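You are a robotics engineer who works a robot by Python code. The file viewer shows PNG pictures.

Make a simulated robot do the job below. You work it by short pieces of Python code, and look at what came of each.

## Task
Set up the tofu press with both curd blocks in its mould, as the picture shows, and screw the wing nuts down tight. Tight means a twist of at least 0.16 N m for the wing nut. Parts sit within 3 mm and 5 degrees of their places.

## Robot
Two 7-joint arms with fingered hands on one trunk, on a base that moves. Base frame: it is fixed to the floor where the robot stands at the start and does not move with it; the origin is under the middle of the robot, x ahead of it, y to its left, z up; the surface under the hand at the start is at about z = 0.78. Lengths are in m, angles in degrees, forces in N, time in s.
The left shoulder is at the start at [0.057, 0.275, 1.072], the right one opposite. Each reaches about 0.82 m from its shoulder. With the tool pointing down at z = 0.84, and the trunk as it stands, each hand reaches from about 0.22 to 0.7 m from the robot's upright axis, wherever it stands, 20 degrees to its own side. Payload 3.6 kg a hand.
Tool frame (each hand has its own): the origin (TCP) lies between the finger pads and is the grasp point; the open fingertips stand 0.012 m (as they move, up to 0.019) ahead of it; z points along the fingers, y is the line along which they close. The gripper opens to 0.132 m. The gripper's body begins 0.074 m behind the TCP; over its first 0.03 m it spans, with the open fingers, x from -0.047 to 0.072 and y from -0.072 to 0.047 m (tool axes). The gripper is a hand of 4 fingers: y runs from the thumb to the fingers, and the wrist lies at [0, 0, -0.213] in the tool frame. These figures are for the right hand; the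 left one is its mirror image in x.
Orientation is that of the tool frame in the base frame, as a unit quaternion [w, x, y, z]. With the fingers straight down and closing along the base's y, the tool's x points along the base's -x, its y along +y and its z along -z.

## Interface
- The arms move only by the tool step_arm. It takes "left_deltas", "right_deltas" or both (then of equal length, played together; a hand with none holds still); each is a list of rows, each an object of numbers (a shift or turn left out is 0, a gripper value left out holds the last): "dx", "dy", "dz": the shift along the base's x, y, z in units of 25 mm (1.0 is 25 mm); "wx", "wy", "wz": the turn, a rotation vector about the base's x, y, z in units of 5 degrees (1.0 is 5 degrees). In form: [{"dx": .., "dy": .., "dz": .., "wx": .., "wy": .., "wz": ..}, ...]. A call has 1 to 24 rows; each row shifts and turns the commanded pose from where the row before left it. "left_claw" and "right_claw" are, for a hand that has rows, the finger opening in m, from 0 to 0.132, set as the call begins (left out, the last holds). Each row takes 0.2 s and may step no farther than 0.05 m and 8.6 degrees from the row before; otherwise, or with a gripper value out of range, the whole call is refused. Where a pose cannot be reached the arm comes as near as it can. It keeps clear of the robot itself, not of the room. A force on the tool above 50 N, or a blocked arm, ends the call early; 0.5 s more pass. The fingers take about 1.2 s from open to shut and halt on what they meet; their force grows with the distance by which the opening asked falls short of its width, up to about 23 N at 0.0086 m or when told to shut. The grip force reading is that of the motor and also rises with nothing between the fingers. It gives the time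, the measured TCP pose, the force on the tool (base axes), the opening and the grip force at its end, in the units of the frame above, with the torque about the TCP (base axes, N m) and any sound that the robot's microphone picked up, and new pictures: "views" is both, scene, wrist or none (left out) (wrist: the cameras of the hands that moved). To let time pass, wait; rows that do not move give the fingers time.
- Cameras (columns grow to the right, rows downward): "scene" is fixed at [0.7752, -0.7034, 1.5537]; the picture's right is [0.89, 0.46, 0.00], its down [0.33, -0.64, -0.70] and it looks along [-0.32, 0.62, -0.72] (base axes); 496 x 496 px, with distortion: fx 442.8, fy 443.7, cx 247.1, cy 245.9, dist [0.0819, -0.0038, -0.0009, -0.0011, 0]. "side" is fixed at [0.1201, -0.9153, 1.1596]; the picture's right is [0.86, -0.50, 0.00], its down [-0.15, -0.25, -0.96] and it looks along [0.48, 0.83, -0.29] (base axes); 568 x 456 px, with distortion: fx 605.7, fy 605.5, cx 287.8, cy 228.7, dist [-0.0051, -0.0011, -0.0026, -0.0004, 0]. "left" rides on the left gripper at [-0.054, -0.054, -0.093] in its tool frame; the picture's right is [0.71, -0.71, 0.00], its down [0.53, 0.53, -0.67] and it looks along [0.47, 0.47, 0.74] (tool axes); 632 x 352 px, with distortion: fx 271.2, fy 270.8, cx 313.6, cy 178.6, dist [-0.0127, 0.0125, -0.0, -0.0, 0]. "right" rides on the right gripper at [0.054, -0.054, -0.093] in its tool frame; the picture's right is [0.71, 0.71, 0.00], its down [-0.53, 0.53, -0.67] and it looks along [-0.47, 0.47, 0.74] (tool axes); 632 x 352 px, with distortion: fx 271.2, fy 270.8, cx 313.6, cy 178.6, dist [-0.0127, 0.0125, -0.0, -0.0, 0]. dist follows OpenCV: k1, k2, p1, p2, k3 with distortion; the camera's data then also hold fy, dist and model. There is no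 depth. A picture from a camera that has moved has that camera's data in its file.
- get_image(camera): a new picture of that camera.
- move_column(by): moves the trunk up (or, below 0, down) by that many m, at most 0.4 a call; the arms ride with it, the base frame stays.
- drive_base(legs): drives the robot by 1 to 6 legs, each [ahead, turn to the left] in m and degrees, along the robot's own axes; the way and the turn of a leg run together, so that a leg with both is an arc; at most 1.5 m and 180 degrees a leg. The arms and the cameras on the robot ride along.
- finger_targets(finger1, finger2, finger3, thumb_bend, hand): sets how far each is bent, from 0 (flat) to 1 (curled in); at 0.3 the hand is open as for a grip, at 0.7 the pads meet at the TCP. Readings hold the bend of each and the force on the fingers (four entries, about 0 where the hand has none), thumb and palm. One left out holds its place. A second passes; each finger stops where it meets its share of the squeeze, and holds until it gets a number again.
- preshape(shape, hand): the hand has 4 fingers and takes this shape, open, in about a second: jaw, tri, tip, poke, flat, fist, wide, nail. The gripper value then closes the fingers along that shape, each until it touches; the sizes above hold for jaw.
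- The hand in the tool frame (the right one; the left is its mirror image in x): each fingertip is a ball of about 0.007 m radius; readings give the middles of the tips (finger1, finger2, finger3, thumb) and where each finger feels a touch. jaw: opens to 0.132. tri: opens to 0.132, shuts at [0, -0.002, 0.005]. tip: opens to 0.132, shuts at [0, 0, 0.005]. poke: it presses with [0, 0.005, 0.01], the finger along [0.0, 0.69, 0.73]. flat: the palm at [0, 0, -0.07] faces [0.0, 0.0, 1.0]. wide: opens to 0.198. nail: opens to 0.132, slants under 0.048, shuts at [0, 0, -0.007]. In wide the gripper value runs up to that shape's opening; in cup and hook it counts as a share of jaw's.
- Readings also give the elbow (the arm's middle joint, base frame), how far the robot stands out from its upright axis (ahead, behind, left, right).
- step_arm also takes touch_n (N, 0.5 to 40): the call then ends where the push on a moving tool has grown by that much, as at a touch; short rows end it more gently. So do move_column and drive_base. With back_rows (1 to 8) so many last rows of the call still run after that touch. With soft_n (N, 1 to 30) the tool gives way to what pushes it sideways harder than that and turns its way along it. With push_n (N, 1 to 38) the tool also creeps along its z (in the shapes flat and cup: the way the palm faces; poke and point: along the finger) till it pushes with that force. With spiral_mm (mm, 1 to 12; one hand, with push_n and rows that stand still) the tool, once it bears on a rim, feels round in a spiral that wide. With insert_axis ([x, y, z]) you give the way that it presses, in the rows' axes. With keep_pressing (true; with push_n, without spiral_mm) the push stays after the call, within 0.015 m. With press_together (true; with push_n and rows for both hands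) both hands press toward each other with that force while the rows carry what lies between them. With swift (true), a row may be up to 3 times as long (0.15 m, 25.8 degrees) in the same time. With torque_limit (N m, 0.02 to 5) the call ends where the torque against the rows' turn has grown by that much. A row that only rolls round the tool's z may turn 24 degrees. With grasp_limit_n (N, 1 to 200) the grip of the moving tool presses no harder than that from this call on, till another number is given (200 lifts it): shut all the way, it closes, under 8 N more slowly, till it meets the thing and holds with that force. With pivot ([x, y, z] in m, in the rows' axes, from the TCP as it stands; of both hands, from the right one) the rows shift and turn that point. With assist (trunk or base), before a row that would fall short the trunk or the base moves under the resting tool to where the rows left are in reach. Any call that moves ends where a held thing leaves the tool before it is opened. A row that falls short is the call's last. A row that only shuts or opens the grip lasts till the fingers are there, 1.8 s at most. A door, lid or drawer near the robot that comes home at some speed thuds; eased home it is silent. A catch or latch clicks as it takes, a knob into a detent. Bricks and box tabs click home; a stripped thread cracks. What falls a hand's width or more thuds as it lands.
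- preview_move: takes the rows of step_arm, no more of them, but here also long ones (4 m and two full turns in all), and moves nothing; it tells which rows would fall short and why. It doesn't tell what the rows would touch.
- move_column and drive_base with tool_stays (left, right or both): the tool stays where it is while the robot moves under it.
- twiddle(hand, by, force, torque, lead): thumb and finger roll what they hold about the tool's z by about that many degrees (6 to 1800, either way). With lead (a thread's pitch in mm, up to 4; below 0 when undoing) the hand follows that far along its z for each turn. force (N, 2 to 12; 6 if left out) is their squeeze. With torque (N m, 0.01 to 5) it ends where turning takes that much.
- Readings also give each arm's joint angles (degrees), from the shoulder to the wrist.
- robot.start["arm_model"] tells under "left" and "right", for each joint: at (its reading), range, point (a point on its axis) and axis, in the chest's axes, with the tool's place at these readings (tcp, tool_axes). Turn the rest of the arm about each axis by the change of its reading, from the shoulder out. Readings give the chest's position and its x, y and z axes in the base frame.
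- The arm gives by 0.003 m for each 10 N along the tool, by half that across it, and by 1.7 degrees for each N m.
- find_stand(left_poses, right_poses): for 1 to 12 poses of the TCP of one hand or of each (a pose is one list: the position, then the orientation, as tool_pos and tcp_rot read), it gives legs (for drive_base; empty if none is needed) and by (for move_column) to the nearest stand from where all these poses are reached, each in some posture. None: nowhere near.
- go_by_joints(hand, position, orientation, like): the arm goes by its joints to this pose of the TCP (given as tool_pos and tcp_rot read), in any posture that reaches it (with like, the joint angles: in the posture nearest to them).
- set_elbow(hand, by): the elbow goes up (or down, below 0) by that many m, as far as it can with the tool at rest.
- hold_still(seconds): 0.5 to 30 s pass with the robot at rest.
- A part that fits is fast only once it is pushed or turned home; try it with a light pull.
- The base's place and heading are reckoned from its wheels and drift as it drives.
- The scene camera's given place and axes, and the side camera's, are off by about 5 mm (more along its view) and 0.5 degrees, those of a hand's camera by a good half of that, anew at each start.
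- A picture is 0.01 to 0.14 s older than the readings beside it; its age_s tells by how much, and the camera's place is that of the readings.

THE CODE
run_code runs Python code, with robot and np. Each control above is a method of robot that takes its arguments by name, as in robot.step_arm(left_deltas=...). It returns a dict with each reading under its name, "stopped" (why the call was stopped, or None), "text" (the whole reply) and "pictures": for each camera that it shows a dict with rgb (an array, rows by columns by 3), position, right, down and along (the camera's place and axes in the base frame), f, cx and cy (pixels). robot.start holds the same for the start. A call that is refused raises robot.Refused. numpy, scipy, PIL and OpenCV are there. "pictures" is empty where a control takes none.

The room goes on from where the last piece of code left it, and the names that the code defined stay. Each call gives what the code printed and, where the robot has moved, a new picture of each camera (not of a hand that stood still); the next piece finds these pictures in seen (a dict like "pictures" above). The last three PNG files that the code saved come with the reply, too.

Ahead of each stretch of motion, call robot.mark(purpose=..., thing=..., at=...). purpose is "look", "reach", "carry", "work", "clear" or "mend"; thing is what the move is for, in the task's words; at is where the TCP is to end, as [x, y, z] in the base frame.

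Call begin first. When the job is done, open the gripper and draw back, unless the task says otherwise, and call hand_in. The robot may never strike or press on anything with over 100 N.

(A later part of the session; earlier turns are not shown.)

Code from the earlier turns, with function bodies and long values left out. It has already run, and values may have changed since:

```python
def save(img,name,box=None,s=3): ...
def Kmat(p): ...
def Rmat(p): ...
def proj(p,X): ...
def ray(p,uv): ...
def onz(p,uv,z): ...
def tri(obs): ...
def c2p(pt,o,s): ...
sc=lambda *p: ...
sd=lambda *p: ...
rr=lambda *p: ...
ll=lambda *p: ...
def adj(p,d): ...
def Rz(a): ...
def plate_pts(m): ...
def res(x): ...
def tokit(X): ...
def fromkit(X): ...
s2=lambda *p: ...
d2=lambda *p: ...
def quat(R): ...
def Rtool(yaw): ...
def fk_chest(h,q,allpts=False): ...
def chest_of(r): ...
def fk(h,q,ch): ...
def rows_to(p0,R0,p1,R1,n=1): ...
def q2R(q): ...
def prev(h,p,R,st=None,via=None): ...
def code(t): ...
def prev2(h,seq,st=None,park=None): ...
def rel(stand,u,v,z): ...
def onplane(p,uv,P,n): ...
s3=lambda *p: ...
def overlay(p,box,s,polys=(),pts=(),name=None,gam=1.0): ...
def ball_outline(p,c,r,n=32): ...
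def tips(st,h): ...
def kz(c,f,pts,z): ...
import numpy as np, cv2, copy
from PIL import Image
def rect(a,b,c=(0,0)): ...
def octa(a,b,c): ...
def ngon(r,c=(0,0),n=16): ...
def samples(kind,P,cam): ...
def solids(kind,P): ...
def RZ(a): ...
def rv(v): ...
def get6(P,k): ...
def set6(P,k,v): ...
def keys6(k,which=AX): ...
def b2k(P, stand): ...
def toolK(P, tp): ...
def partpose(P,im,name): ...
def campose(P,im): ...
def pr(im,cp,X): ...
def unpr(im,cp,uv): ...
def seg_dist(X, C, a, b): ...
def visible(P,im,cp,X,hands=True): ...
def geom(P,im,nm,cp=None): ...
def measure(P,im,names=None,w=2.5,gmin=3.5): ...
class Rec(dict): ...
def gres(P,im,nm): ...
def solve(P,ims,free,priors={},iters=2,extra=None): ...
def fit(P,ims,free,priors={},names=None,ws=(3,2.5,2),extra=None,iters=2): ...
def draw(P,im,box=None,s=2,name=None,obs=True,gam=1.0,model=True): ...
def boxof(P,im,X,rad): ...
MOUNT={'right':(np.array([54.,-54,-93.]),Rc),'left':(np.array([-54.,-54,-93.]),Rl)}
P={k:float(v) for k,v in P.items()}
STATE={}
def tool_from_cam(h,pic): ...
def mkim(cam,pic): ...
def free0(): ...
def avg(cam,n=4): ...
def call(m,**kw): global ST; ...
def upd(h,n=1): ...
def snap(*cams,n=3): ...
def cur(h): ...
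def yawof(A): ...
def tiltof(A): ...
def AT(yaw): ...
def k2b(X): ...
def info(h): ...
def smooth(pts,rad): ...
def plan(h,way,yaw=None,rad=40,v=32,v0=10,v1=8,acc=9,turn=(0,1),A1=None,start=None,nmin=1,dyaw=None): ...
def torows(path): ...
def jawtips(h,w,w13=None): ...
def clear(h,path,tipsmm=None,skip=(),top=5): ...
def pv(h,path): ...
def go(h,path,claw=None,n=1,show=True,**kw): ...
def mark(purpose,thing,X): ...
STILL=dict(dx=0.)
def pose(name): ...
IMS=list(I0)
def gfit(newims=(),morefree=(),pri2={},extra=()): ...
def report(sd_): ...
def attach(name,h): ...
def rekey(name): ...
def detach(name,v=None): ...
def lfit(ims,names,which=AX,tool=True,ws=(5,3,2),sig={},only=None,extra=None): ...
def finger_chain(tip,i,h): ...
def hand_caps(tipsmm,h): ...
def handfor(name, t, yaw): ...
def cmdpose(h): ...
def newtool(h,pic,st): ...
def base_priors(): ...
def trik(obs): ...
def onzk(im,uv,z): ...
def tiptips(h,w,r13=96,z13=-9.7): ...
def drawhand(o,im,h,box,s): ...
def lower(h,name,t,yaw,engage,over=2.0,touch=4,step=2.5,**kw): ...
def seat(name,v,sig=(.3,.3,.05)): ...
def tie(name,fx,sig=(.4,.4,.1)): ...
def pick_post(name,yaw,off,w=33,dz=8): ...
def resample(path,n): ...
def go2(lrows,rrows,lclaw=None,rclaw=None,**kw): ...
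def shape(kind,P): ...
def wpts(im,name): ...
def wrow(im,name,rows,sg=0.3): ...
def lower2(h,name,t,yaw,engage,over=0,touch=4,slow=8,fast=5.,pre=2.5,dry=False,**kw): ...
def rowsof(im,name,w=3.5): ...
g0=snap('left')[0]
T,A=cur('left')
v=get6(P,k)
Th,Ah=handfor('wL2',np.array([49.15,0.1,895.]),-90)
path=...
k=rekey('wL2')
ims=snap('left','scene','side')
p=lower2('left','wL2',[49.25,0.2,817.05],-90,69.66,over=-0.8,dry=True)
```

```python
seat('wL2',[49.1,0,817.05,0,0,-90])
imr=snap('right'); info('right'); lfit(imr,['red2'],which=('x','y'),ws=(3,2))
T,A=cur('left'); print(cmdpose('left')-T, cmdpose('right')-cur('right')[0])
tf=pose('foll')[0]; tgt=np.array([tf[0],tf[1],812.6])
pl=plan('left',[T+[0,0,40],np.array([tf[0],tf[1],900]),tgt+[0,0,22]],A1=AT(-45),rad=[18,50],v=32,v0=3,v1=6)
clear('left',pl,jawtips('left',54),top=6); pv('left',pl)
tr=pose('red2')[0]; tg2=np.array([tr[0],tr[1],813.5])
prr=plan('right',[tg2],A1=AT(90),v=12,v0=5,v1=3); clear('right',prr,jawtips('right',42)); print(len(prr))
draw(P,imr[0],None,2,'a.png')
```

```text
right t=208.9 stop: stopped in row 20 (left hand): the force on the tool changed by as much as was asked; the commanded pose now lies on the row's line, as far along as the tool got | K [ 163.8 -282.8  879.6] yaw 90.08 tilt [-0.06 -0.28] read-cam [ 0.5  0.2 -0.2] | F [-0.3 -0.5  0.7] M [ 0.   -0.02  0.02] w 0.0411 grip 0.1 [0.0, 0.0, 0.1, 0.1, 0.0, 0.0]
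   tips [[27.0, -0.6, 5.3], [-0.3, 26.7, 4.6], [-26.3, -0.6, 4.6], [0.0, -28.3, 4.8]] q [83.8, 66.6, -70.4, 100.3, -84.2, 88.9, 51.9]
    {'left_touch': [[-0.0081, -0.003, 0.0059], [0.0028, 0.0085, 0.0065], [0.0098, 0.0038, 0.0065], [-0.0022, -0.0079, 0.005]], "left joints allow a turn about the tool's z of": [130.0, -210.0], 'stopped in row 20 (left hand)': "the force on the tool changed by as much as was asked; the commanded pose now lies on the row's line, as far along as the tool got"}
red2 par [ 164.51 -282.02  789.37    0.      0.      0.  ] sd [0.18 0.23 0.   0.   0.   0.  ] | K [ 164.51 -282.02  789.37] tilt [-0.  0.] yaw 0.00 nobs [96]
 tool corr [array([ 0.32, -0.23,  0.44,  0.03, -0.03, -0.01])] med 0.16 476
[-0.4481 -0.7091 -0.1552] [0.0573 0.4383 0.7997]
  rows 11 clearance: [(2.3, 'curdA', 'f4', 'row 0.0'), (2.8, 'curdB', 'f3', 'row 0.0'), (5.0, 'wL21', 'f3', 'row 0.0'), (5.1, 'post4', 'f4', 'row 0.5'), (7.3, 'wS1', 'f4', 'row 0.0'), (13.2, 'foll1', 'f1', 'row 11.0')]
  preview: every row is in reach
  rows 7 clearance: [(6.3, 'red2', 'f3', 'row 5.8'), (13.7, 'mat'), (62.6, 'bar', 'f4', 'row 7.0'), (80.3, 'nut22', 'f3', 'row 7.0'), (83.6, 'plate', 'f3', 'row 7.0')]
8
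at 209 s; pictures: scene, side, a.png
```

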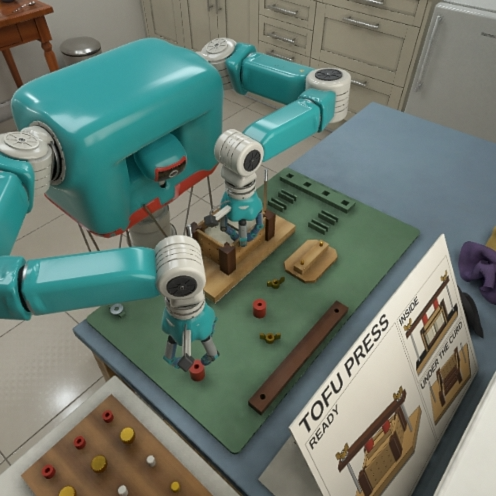

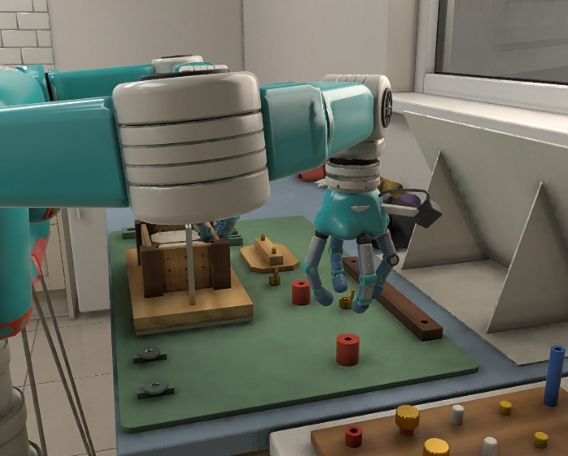

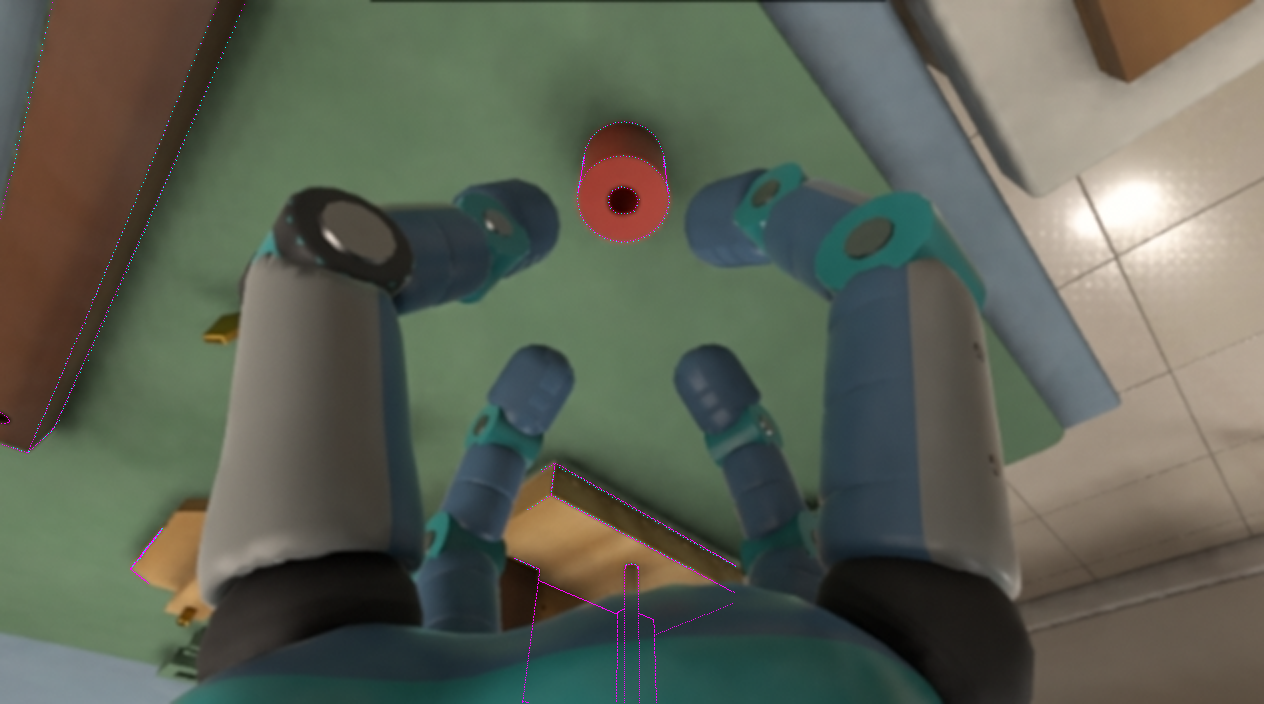

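```python
p1=plan('left',[T+[0,0,24]],A1=A,v0=4,v1=14)
mark('clear','long wall',p1[-1][0])
r=go('left',[STILL,STILL]+torows(p1),claw=36,show=False)
pl=plan('left',[np.array([52,-16,924]),np.array([tf[0],tf[1],895]),tgt+[0,0,2]],A1=AT(-45),rad=[15,50],v=32,v0=12,v1=3)
clear('left',pl,jawtips('left',54),top=5)
mark('reach','follower',tgt)
rr_=torows(prr); lr_=torows(pl)
r=go2(lr_,[STILL]*(len(lr_)-len(rr_))+rr_,lclaw=54)
ims=snap('left','right','scene','side'); lfit(ims,['foll','red2'],which=('x','y','rz'),ws=(2.5,2)); print(cur('left')[0]-tgt,cur('right')[0]-tg2)
draw(P,ims[0],None,2,'a.png');draw(P,ims[1],None,2,'b.png');draw(P,ims[2],boxof(P,ims[2],np.array([0,0,860.]),110),8,'c.png',gam=.7)
```

```text
rows 10 clearance: [(4.7, 'foll1', 'f1', 'row 9.5'), (13.6, 'post4', 'f4', 'row 0.0'), (14.8, 'mat'), (17.6, 'post2', 'f3', 'row 3.0'), (19.9, 'wL2', 'f4', 'row 0.0')]
left t=213.5 stop: None | K [162.7  91.1 815.2] yaw -45.26 tilt [-0.08 -0.1 ] read-cam [ 0.6  0.3 -0.1] | F [-0.6  0.4 -0.7] M [ 0.01 -0.02  0.  ] w 0.0544 grip 0.0 [0.0, 0.1, 0.0, 0.1, 0.1, 0.1]
   tips [[-34.2, -0.1, 5.7], [-0.1, 32.7, 4.7], [33.6, 0.0, 5.0], [0.7, -33.9, 4.6]] q [85.9, 35.8, -74.3, 89.1, -92.7, 86.5, -65.3]
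    {"left joints allow a turn about the tool's z of": [100.0, -240.0], "right joints allow a turn about the tool's z of": [120.0, -220.0]}
right t=213.5 stop: None | K [ 165.4 -280.7  813. ] yaw 90.03 tilt [-0.01 -0.08] read-cam [ 1.  -0.6 -0.1] | F [-0.2  0.3  0.2] M [-0.    0.01  0.  ] w 0.0411 grip 0.1 [0.0, 0.0, 0.1, 0.0, 0.1, 0.0]
   tips [[27.0, -0.6, 5.3], [-0.3, 26.7, 4.6], [-26.3, -0.6, 4.6], [0.0, -28.3, 4.8]] q [77.7, 64.0, -73.1, 99.8, -90.0, 82.8, 52.2]
    {"left joints allow a turn about the tool's z of": [100.0, -240.0], "right joints allow a turn about the tool's z of": [120.0, -220.0]}
foll par [163.81  91.64 789.34   0.     0.     0.15] sd [0.09 0.11 0.   0.   0.   0.07] | K [163.81  91.64 789.34] tilt [-0.  0.] yaw 0.15 nobs [462, 0, 41, 44]
red2 par [ 164.47 -281.74  789.37    0.      0.     -0.52] sd [0.12 0.18 0.   0.   0.   4.  ] | K [ 164.47 -281.74  789.37] tilt [-0.  0.] yaw -0.52 nobs [0, 182, 0, 51]
 tool corr [array([ 1.1 , -0.74, -0.81,  0.03, -0.08,  0.  ]), array([ 0.08, -0.89,  0.54,  0.02, -0.06, -0.01])] med 0.26 1015
[-0.2412 -1.3457  1.8204] [1.0174 0.4454 0.0687]
at 214 s; pictures: scene, right, left, side, a.png, b.png, c.png
```

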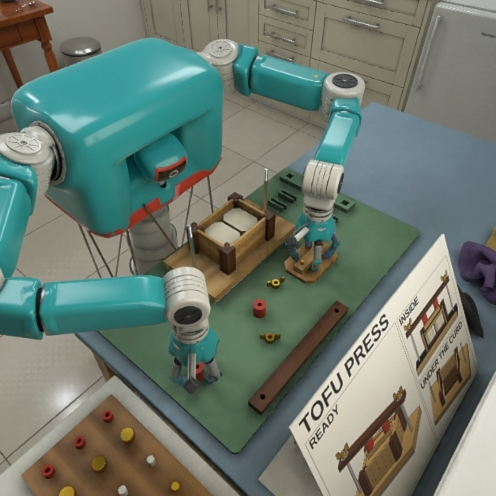

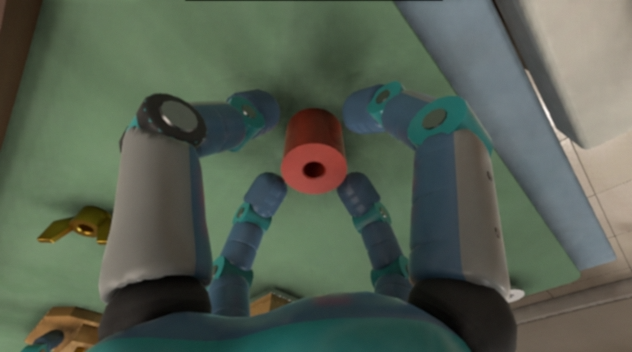

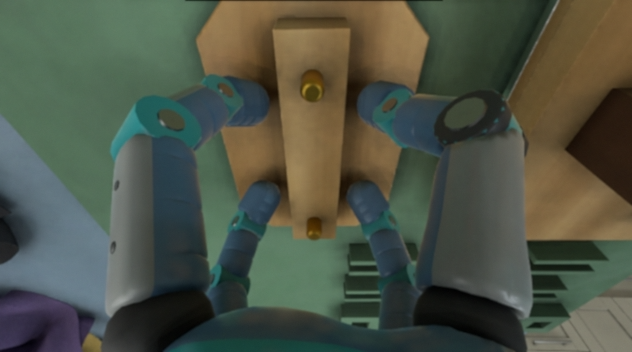

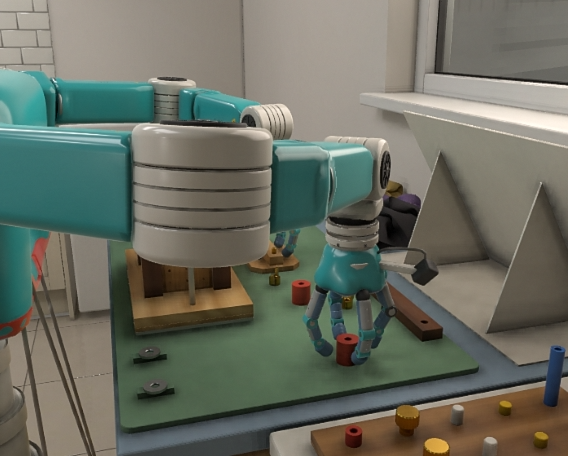

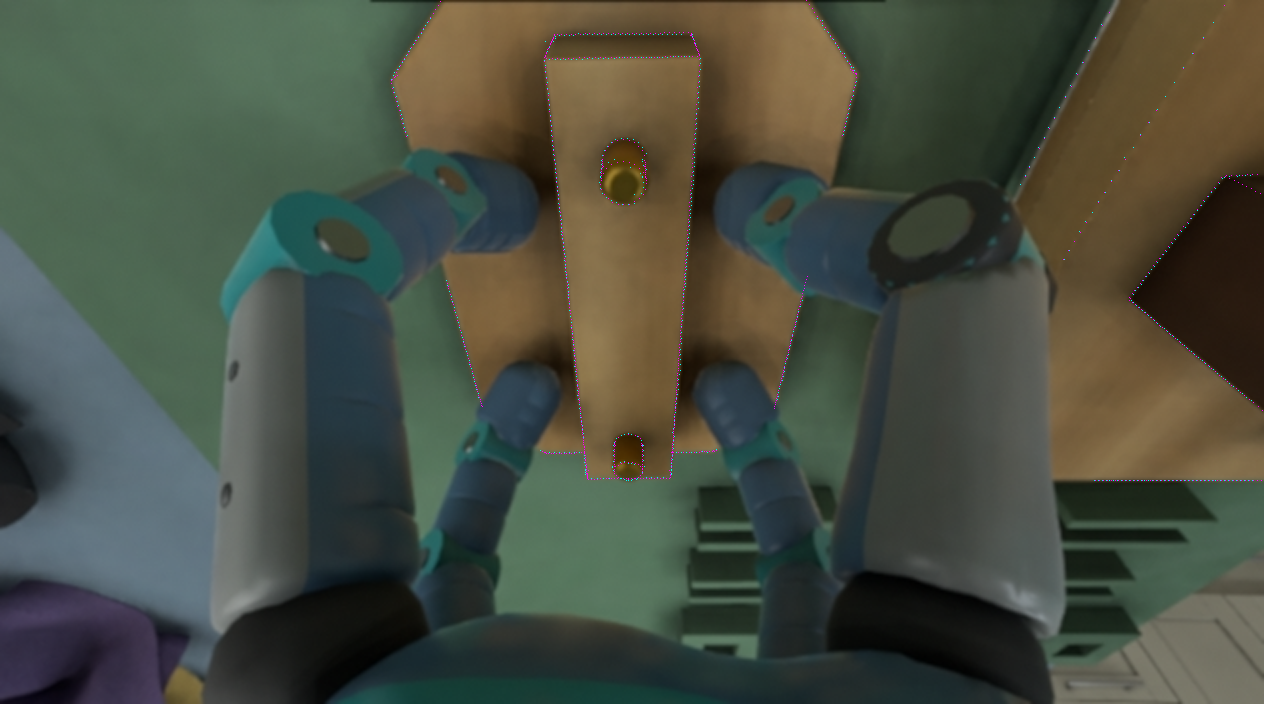

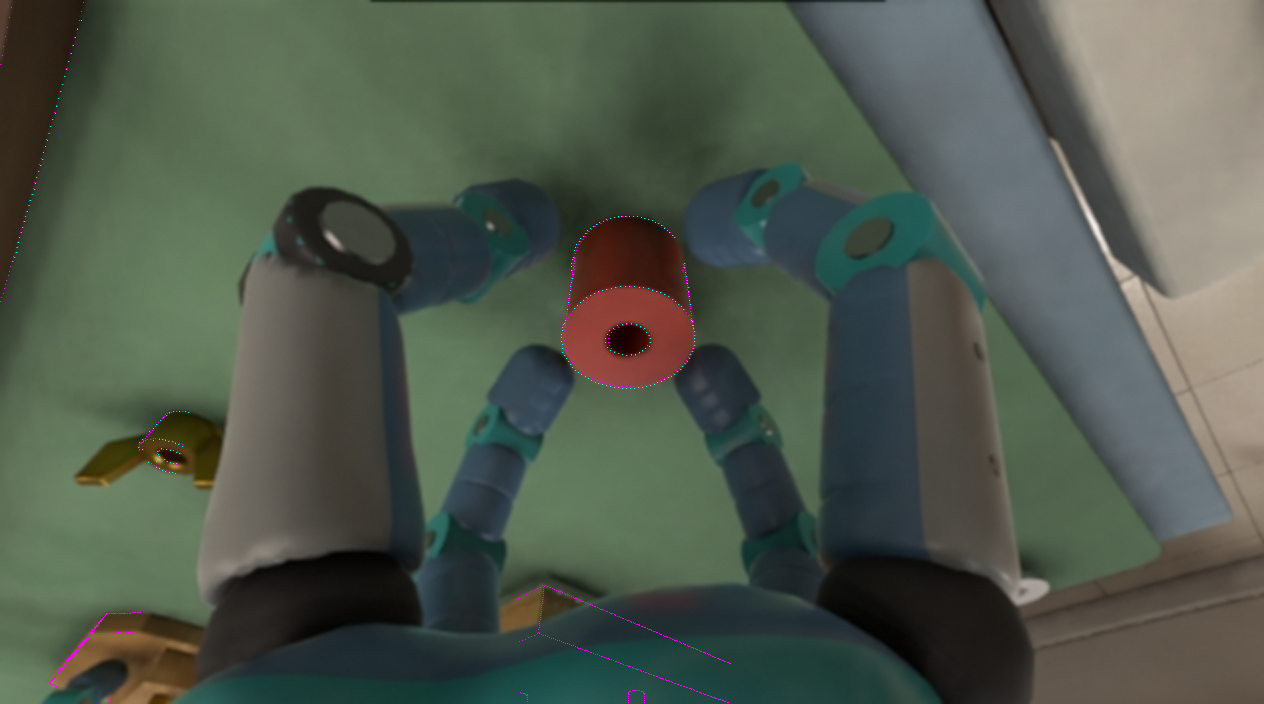

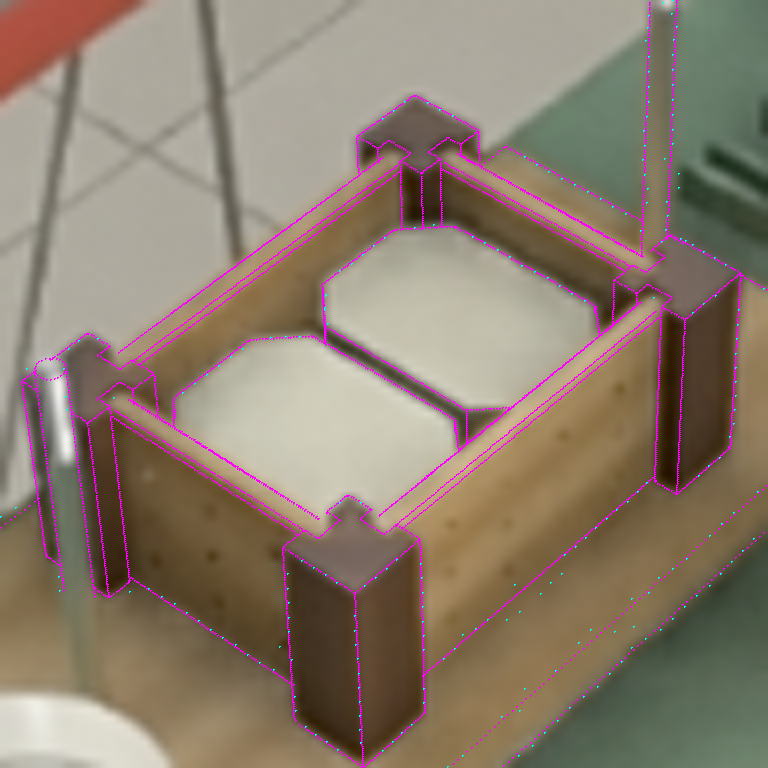

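```python
Tl,Al=cur('left'); Tr,Ar=cur('right'); tf=pose('foll')[0]; tr=pose('red2')[0]
r=go2(torows([(Tl,Al),(np.r_[tf[:2],813.2],AT(-44.9))])+[STILL]*4,torows([(Tr,Ar),(np.r_[tr[:2],Tr[2]],Ar)])+[STILL]*4,lclaw=0,rclaw=0,grasp_limit_n=14)
attach('foll','left'); attach('red2','right')
ims=snap('left','right'); lfit(ims,['foll','red2'],ws=(3,2,1.5),sig={'rz':1})
```

```text
left t=215.0 stop: None | K [162.4  91.9 812.6] yaw -44.72 tilt [0.32 0.27] read-cam [ 0.3 -0.3  0.7] | F [ 0.3  0.7 -0.4] M [ 0.01 -0.01  0.02] w 0.0342 grip 14.2 [13.9, 12.7, 13.0, 0.1, 13.7, 0.0]
   tips [[-21.7, -0.1, 5.2], [0.5, 22.6, 5.1], [21.6, 0.0, 4.6], [0.2, -21.7, 4.3]] q [85.8, 35.8, -74.5, 88.8, -92.5, 86.8, -65.0]
    {'left_mean force': [0.22, -0.23, 0.2], 'left_touch': [[-0.0192, -0.0029, 0.0053], [0.0025, 0.0197, 0.0055], [0.0199, 0.0034, 0.0054], [-0.0037, -0.0188, 0.0052]], 'right_mean force': [0.26, -0.14, 0.04], 'right_touch': [[0.0141, 0.0005, 0.0047], [-0.0007, 0.0151, 0.0047], [-0.0143, 0.0009, 0.005], [0.0003, -0.0122, 0.0054]], "left joints allow a turn about the tool's z of": [100.0, -240.0], "right joints allow a turn about the tool's z of": [120.0, -220.0]}
right t=215.0 stop: None | K [ 164.1 -281.9  813.7] yaw 90.07 tilt [-0.02 -0.06] read-cam [-0.1 -0.4  0.4] | F [0.1 0.3 0.1] M [0.   0.   0.04] w 0.0228 grip 14.0 [12.1, 12.8, 11.8, 0.1, 12.6, 0.0]
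   tips [[18.0, 0.0, 5.6], [0.2, 18.4, 5.3], [-18.1, 0.0, 4.3], [-0.1, -16.1, 5.4]] q [77.6, 64.2, -73.0, 100.2, -90.0, 82.7, 52.4]
    {'left_mean force': [0.22, -0.23, 0.2], 'left_touch': [[-0.0192, -0.0029, 0.0053], [0.0025, 0.0197, 0.0055], [0.0199, 0.0034, 0.0054], [-0.0037, -0.0188, 0.0052]], 'right_mean force': [0.26, -0.14, 0.04], 'right_touch': [[0.0141, 0.0005, 0.0047], [-0.0007, 0.0151, 0.0047], [-0.0143, 0.0009, 0.005], [0.0003, -0.0122, 0.0054]], "left joints allow a turn about the tool's z of": [100.0, -240.0], "right joints allow a turn about the tool's z of": [120.0, -220.0]}
foll par [  0.18  -0.23 -22.62  -0.69   0.26  44.83] sd [0.05 0.04 0.08 0.09 0.09 0.06] | K [162.9   92.13 789.65] tilt [0.04 0.96] yaw 0.09 nobs [411, 0]
red2 par [ -0.22  -0.2  -21.76  -0.43  -0.72 -90.59] sd [0.33 0.32 0.43 0.59 0.59 1.  ] | K [ 164.23 -282.15  792.01] tilt [ 0.7 -0.5] yaw -0.52 nobs [0, 113]
 tool corr [array([ 0.62,  0.41, -0.35,  0.02,  0.01, -0.03]), array([-0.07, -0.06,  0.08, -0.  , -0.01,  0.01])] med 0.20 803
at 215 s; pictures: scene, right, left, side
```

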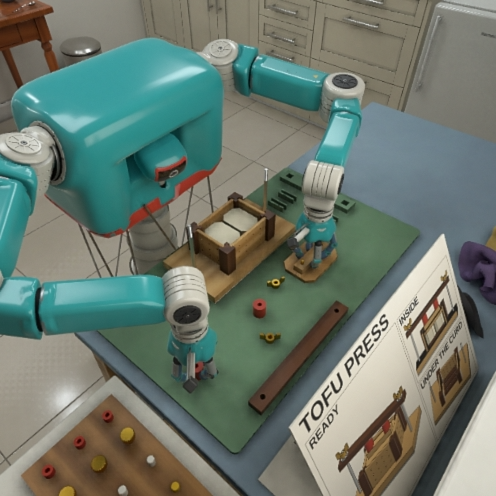

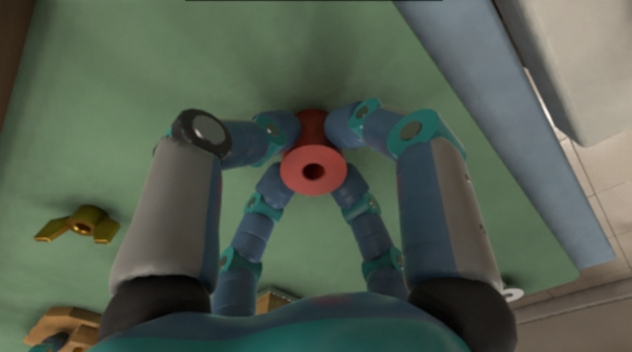

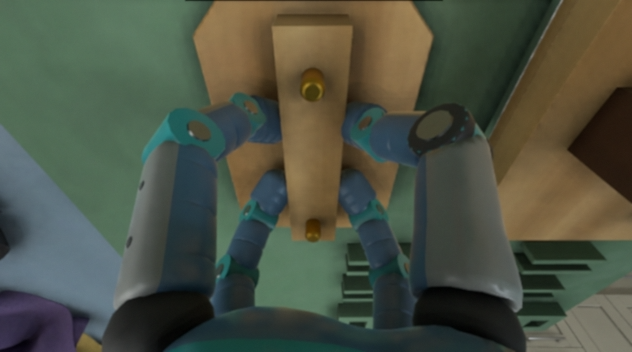

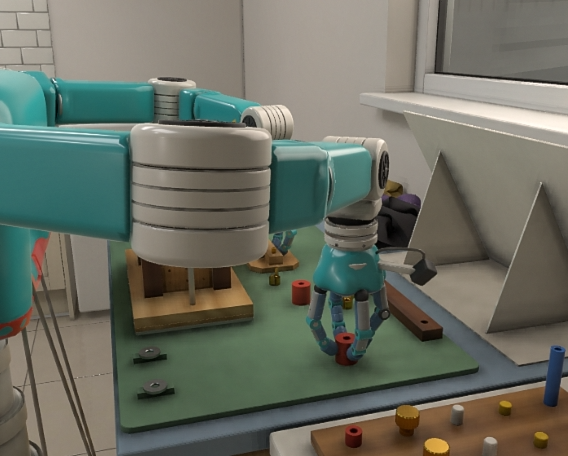

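```python
Tl,Al=cur('left'); Tr,Ar=cur('right')
Th,Ah=handfor('foll',np.array([0,0,894.]),0); print(Th,tiltof(Ah),yawof(Ah))
pl=plan('left',[np.array([160,75,925]),np.array([70,8,926]),Th],A1=Ah,rad=[60,40],v=30,v0=4,v1=5)
pl=plan('left',[Tl+[0,0,40],np.array([140,50,925]),np.array([60,4,926]),Th],A1=Ah,rad=[25,45,40],v=30,v0=4,v1=5)
c=clear('left',pl,top=6); pv('left',pl)
prr=plan('right',[Tr+[0,0,50],np.array([135,-235,945])],A1=Ar,rad=35,v=18,v0=4,v1=5); clear('right',prr); print(len(prr))
mark('carry','follower',np.array([0,0,891]))
r=go2(torows(pl),torows(prr))
rekey('foll'); rekey('red2')
ims=snap('left','scene','side'); lfit(ims,['foll'],ws=(3,2,1.5))
draw(P,ims[0],None,2,'a.png',gam=.8);draw(P,ims[1],boxof(P,ims[1],np.array([0,0,880.]),110),8,'b.png',gam=.7);draw(P,ims[2],boxof(P,ims[2],np.array([0,0,880.]),110),6,'c.png',gam=.7)
```

```text
[ -0.232    0.1682 916.6242] [ 0.3037 -0.6694] -44.83426608966693
  rows 12 clearance: [(-0.5, 'mat'), (7.5, 'post1', 'foll', 'row 12.0'), (7.5, 'post2', 'foll', 'row 12.0'), (7.5, 'post3', 'foll', 'row 12.0'), (7.5, 'post4', 'foll', 'row 12.0'), (11.6, 'wL1', 'foll', 'row 12.0')]
  preview: every row is in reach
  rows 10 clearance: [(2.4, 'mat'), (72.1, 'bar', 'f4', 'row 0.0'), (84.5, 'nut22', 'f4', 'row 0.0'), (88.7, 'plate', 'f3', 'row 0.0'), (99.9, 'wL21', 'f3', 'row 0.0')]
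11
left t=217.9 stop: None | K [ -0.7   1.2 918.3] yaw -44.67 tilt [ 0.26 -0.62] read-cam [-0.7  0.8  0.2] | F [ 0.4 -0.4 -0.8] M [-0.02  0.01  0.01] w 0.0342 grip 13.8 [14.2, 13.0, 13.3, 0.1, 13.9, 0.0]
   tips [[-21.7, -0.1, 5.2], [0.5, 22.6, 5.1], [21.6, 0.0, 4.6], [0.2, -21.7, 4.3]] q [99.4, 27.5, -67.5, 111.7, -81.3, 93.5, -29.8]
    {'left_touch': [[-0.02, -0.0025, 0.0048], [0.0024, 0.0202, 0.0049], [0.0199, 0.0037, 0.0055], [-0.0026, -0.0197, 0.0049]], 'right_touch': [[0.0135, -0.0001, 0.0049], [-0.0001, 0.0149, 0.0054], [-0.014, 0.0004, 0.0036], [0.0, -0.0115, 0.0042]], "left joints allow a turn about the tool's z of": [140.0, -280.0], "right joints allow a turn about the tool's z of": [110.0, -230.0]}
right t=217.9 stop: None | K [ 134.8 -234.9  946.1] yaw 90.09 tilt [-0.01 -0.07] read-cam [-0.6 -0.6 -0. ] | F [-0.6  0.1  0.1] M [-0.03 -0.01  0.01] w 0.0231 grip 14.7 [12.0, 13.3, 12.1, 0.1, 12.6, 0.0]
   tips [[18.0, 0.0, 5.6], [0.2, 18.4, 5.3], [-18.1, 0.0, 4.3], [-0.1, -16.1, 5.4]] q [90.8, 64.1, -66.1, 104.9, -78.2, 96.2, 61.7]
    {'left_touch': [[-0.02, -0.0025, 0.0048], [0.0024, 0.0202, 0.0049], [0.0199, 0.0037, 0.0055], [-0.0026, -0.0197, 0.0049]], 'right_touch': [[0.0135, -0.0001, 0.0049], [-0.0001, 0.0149, 0.0054], [-0.014, 0.0004, 0.0036], [0.0, -0.0115, 0.0042]], "left joints allow a turn about the tool's z of": [140.0, -280.0], "right joints allow a turn about the tool's z of": [110.0, -230.0]}
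foll par [  0.2   -0.13 -22.73  -0.33   0.35  44.86] sd [0.05 0.04 0.08 0.08 0.09 0.05] | K [  0.18   0.93 894.41] tilt [ 0.3  -0.17] yaw 0.18 nobs [341, 23, 82]
 tool corr [array([ 0.55, -0.15, -1.21,  0.03, -0.03, -0.01])] med 0.40 597
at 218 s; pictures: scene, right, left, side, a.png, b.png, c.png
```

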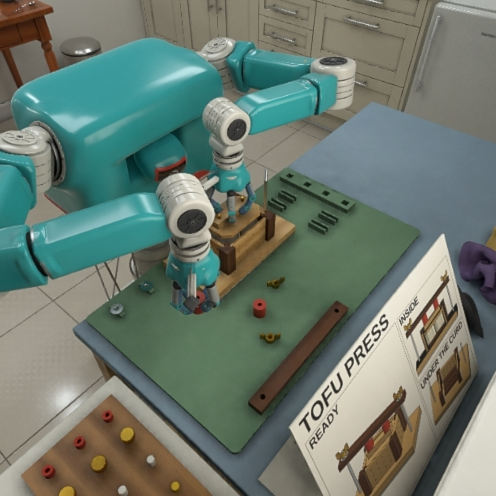

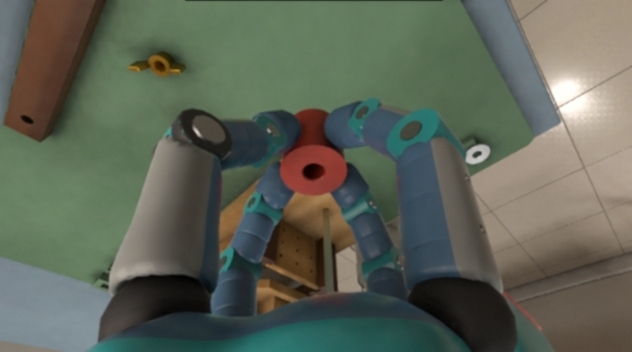

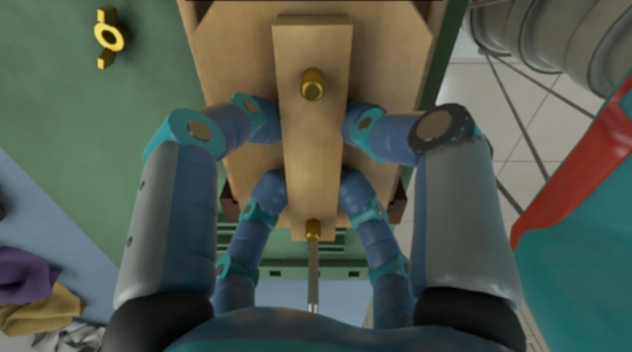

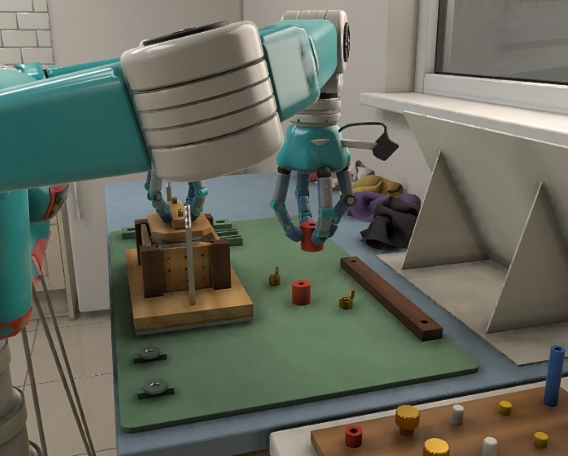

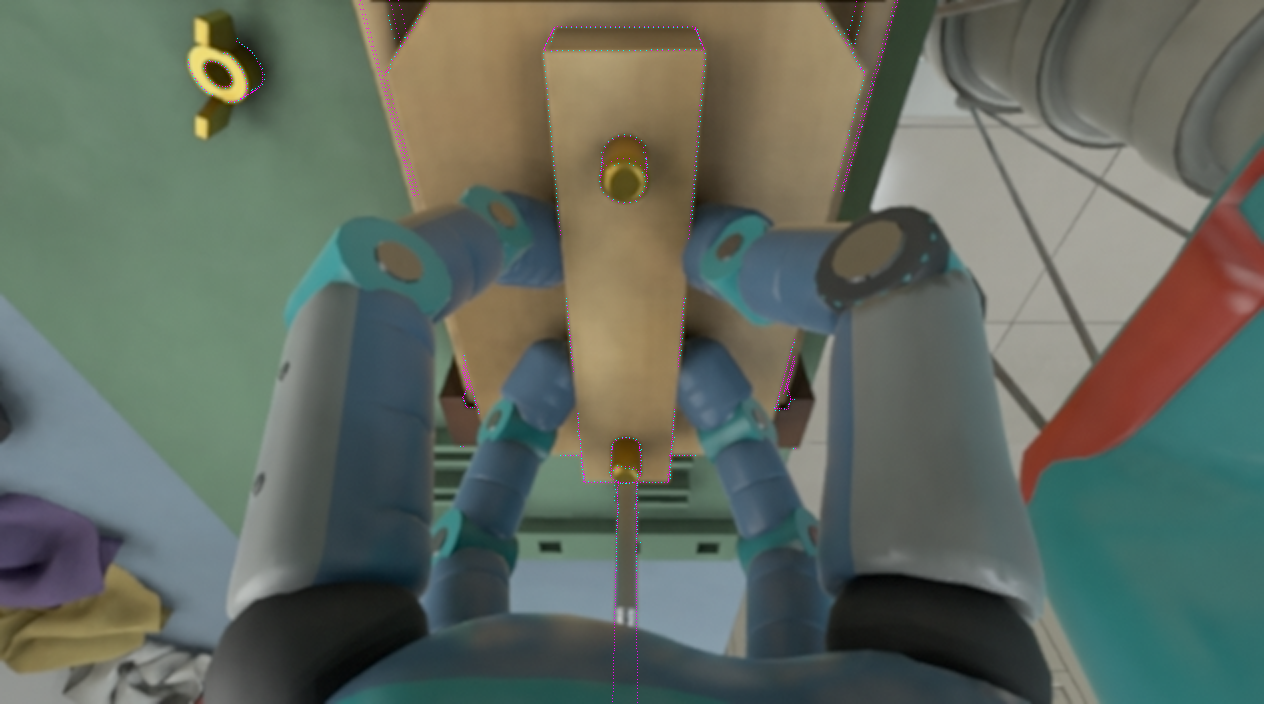

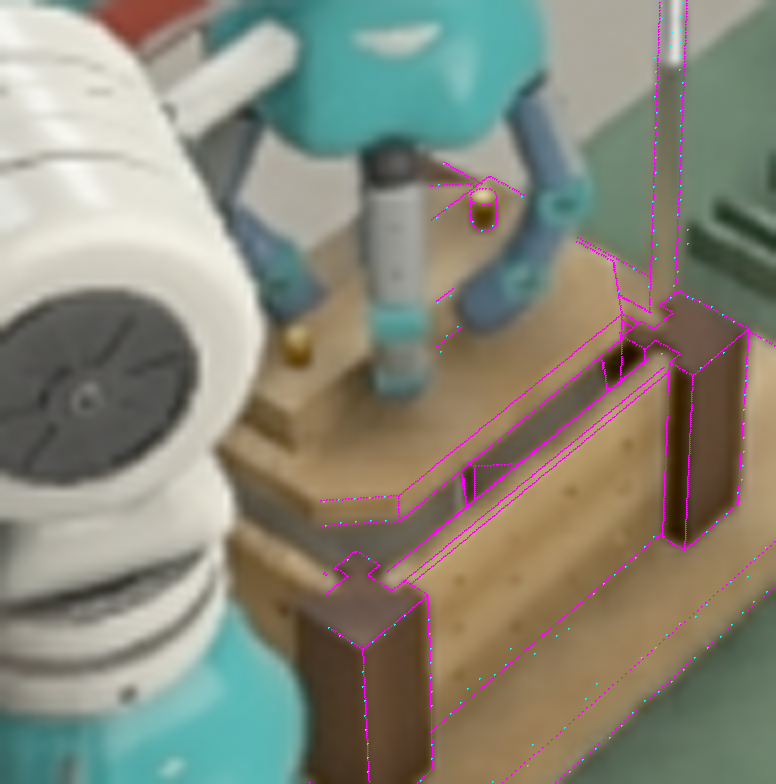

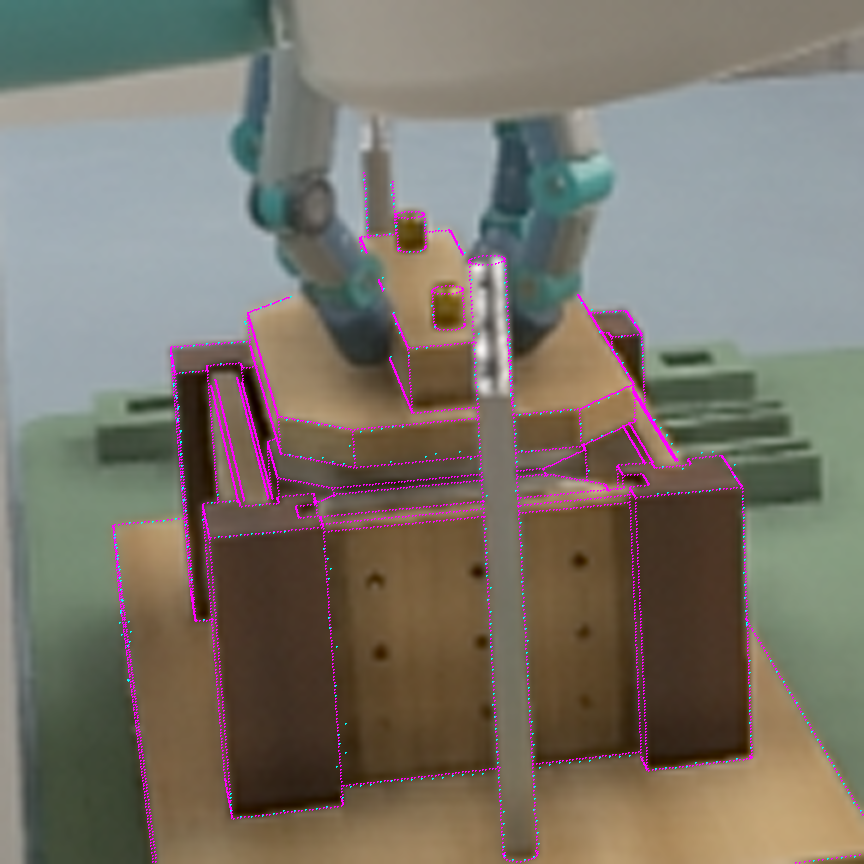

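```python
print(cmdpose('left')-cur('left')[0])
p=lower2('left','foll',[0,0,868.4],0,18.3,over=1.5,slow=30,dry=True); clear('left',p,skip=('curdA','curdB'),top=6)
r=lower2('left','foll',[0,0,868.4],0,18.3,over=1.5,slow=30,touch=3)
rekey('foll'); ims=snap('left','scene','side'); lfit(ims,['foll'],ws=(3,2,1.5))
draw(P,ims[0],None,2,'a.png',gam=.8);draw(P,ims[2],boxof(P,ims[2],np.array([0,0,880.]),110),6,'c.png',gam=.7)
```

```text
[ 0.1243 -0.7745  0.4101]
  rows 11 clearance: [(0.9, 'wS11', 'foll', 'row 5.2'), (0.9, 'wS21', 'foll', 'row 7.5'), (1.0, 'wL11', 'foll', 'row 8.2'), (1.1, 'wL21', 'foll', 'row 6.5'), (1.6, 'post4', 'foll', 'row 3.2'), (1.7, 'post2', 'foll', 'row 3.2')]
left t=220.9 stop: stopped in row 11 (left hand): the force on the tool changed by as much as was asked; the commanded pose now lies on the row's line, as far along as the tool got | K [ -0.2  -1.2 892.1] yaw -45.30 tilt [-0.45 -0.46] read-cam [-0.2  0.7  0.2] | F [-0.   0.6 -0.8] M [ 0.02 -0.05  0.  ] w 0.0342 grip 13.5 [14.4, 13.8, 13.9, 0.0, 14.2, 0.0]
   tips [[-21.7, -0.1, 5.2], [0.5, 22.6, 5.1], [21.6, 0.0, 4.6], [0.2, -21.7, 4.3]] q [96.8, 26.9, -69.6, 112.5, -84.6, 91.4, -30.1]
    {'left_touch': [[-0.0204, -0.0027, 0.0055], [0.003, 0.0198, 0.0059], [0.0203, 0.0027, 0.0045], [-0.0037, -0.0201, 0.0051]], 'right_touch': [[0.0141, -0.0001, 0.0043], [0.0001, 0.0145, 0.0048], [-0.014, 0.0011, 0.0052], [0.0002, -0.0117, 0.0056]], "left joints allow a turn about the tool's z of": [140.0, -200.0], 'stopped in row 11 (left hand)': "the force on the tool changed by as much as was asked; the commanded pose now lies on the row's line, as far along as the tool got"}
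foll par [  0.02  -0.07 -22.54  -0.23   0.66  44.78] sd [0.05 0.04 0.08 0.1  0.1  0.06] | K [  0.04  -0.52 868.53] tilt [-0.02 -0.03] yaw -0.59 nobs [396, 14, 23]
 tool corr [array([-0.01,  0.88, -1.06,  0.11, -0.21, -0.07])] med 0.29 942
at 221 s; pictures: scene, left, side, a.png, c.png
```

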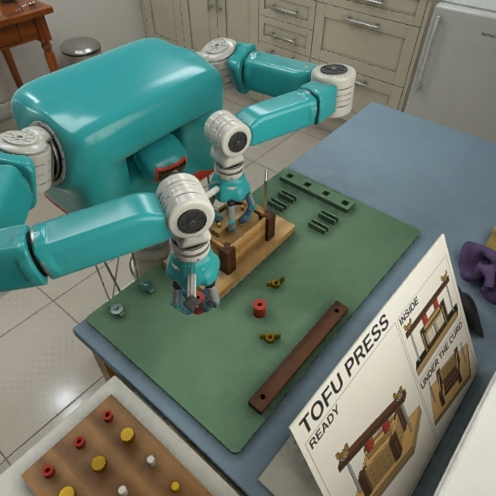

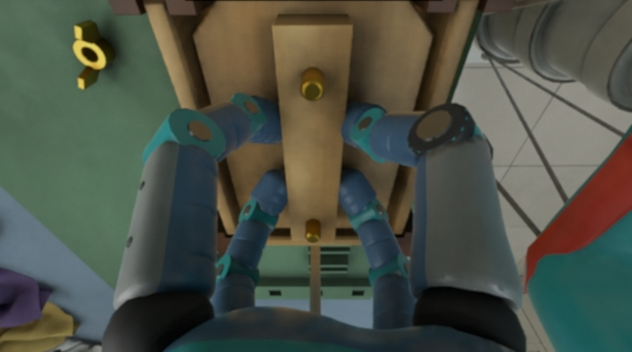

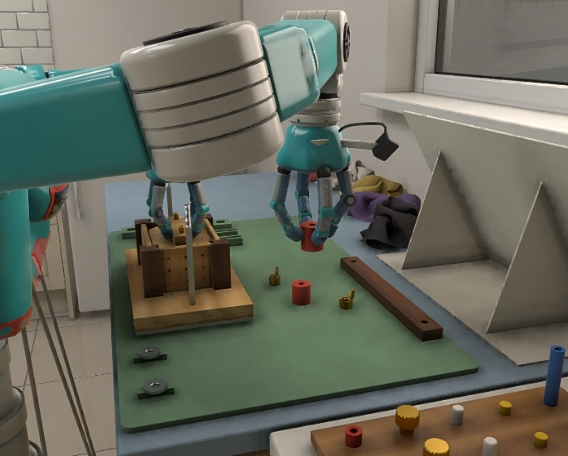

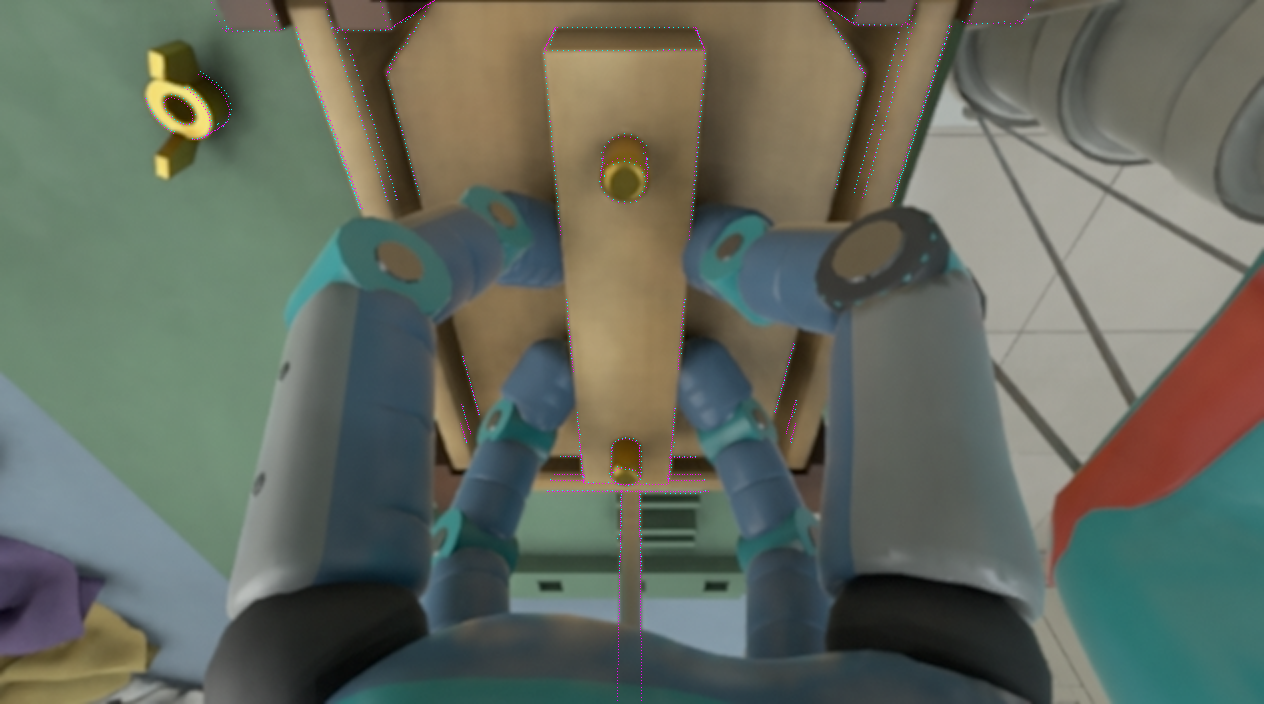

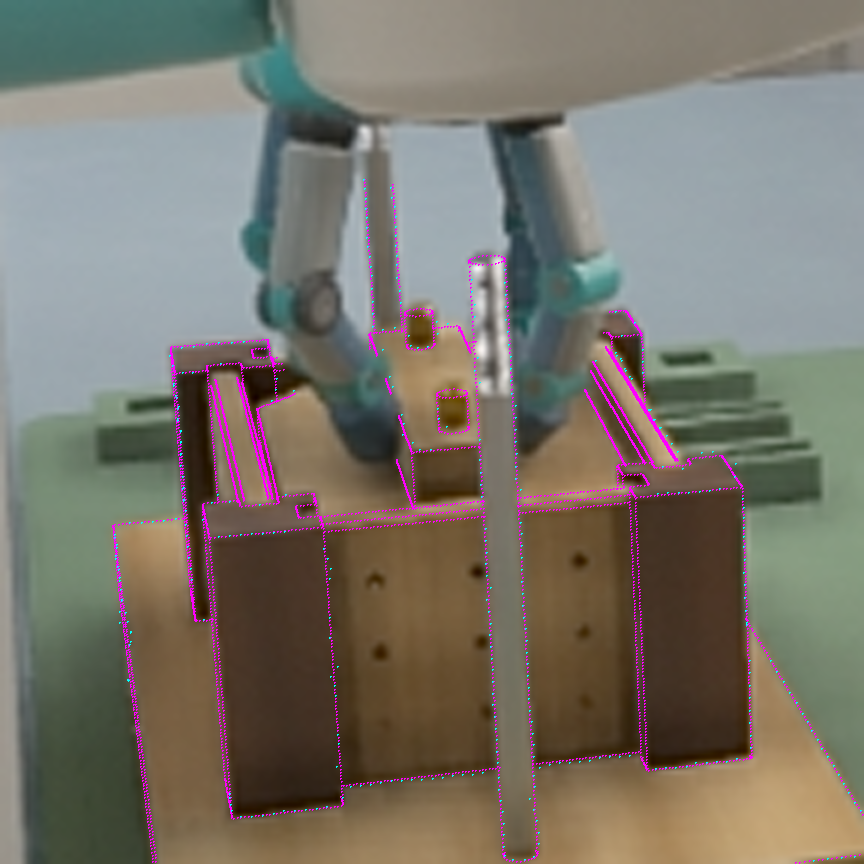

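```python
def views(name,rad=34,minpx=1.0,n=8):
    X=pose(name)[0]+[0,0,12]; c=[]
    for i,im in enumerate(IMS):
        if im['cam'] not in MOUNT or im['state'][name][1] is not None or im['state'][name][0]!=STATE[name][0]: continue
        cp=campose(P,im); z=(X-cp[0])@cp[1][2]
        if z<30: continue
        uv=pr(im,cp,X[None])[0]
        if not(25<uv[0]<607 and 20<uv[1]<280): continue
        pts=X+np.r_[np.c_[ngon(18,n=8),np.zeros(8)],[[0,0,0]]]
        vis=visible(P,dict(im,state={k:v for k,v in im['state'].items() if k!=name}),cp,pts).mean()
        if vis>.75: c.append((271/z,i))
    return [i for s,i in sorted(c)[::-1][:n]]
def sheet(name,idx,fn,rad=34,size=330,gam=.8,model=False):
    tiles=[]
    for i in idx:
        im=IMS[i]; b=boxof(P,im,pose(name)[0]+[0,0,12],rad); s=max(1,int(round(size/max(b[2]-b[0],b[3]-b[1]))))
        o=draw(P,im,b,s,gam=gam,model=model,obs=False); t=np.zeros((size+40,size+40,3),np.uint8); t[:o.shape[0],:o.shape[1]]=o[:size+40,:size+40]
        cv2.putText(t,'%d %s x%d'%(i,b[:2],s),(3,size+33),0,.5,(255,255,255),1); tiles.append(t)
    while len(tiles)%4: tiles.append(tiles[0]*0)
    Image.fromarray(np.vstack([np.hstack(tiles[k:k+4]) for k in range(0,len(tiles),4)])).save(fn)
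v1=views('nut1'); v2=views('nut2'); print(v1,v2)
sheet('nut1',v1,'a.png'); sheet('nut2',v2,'b.png')
```

```text
[167, 164, 147, 154, 83, 80, 2, 24] [163, 2, 24]
at 221 s; pictures: a.png, b.png
```

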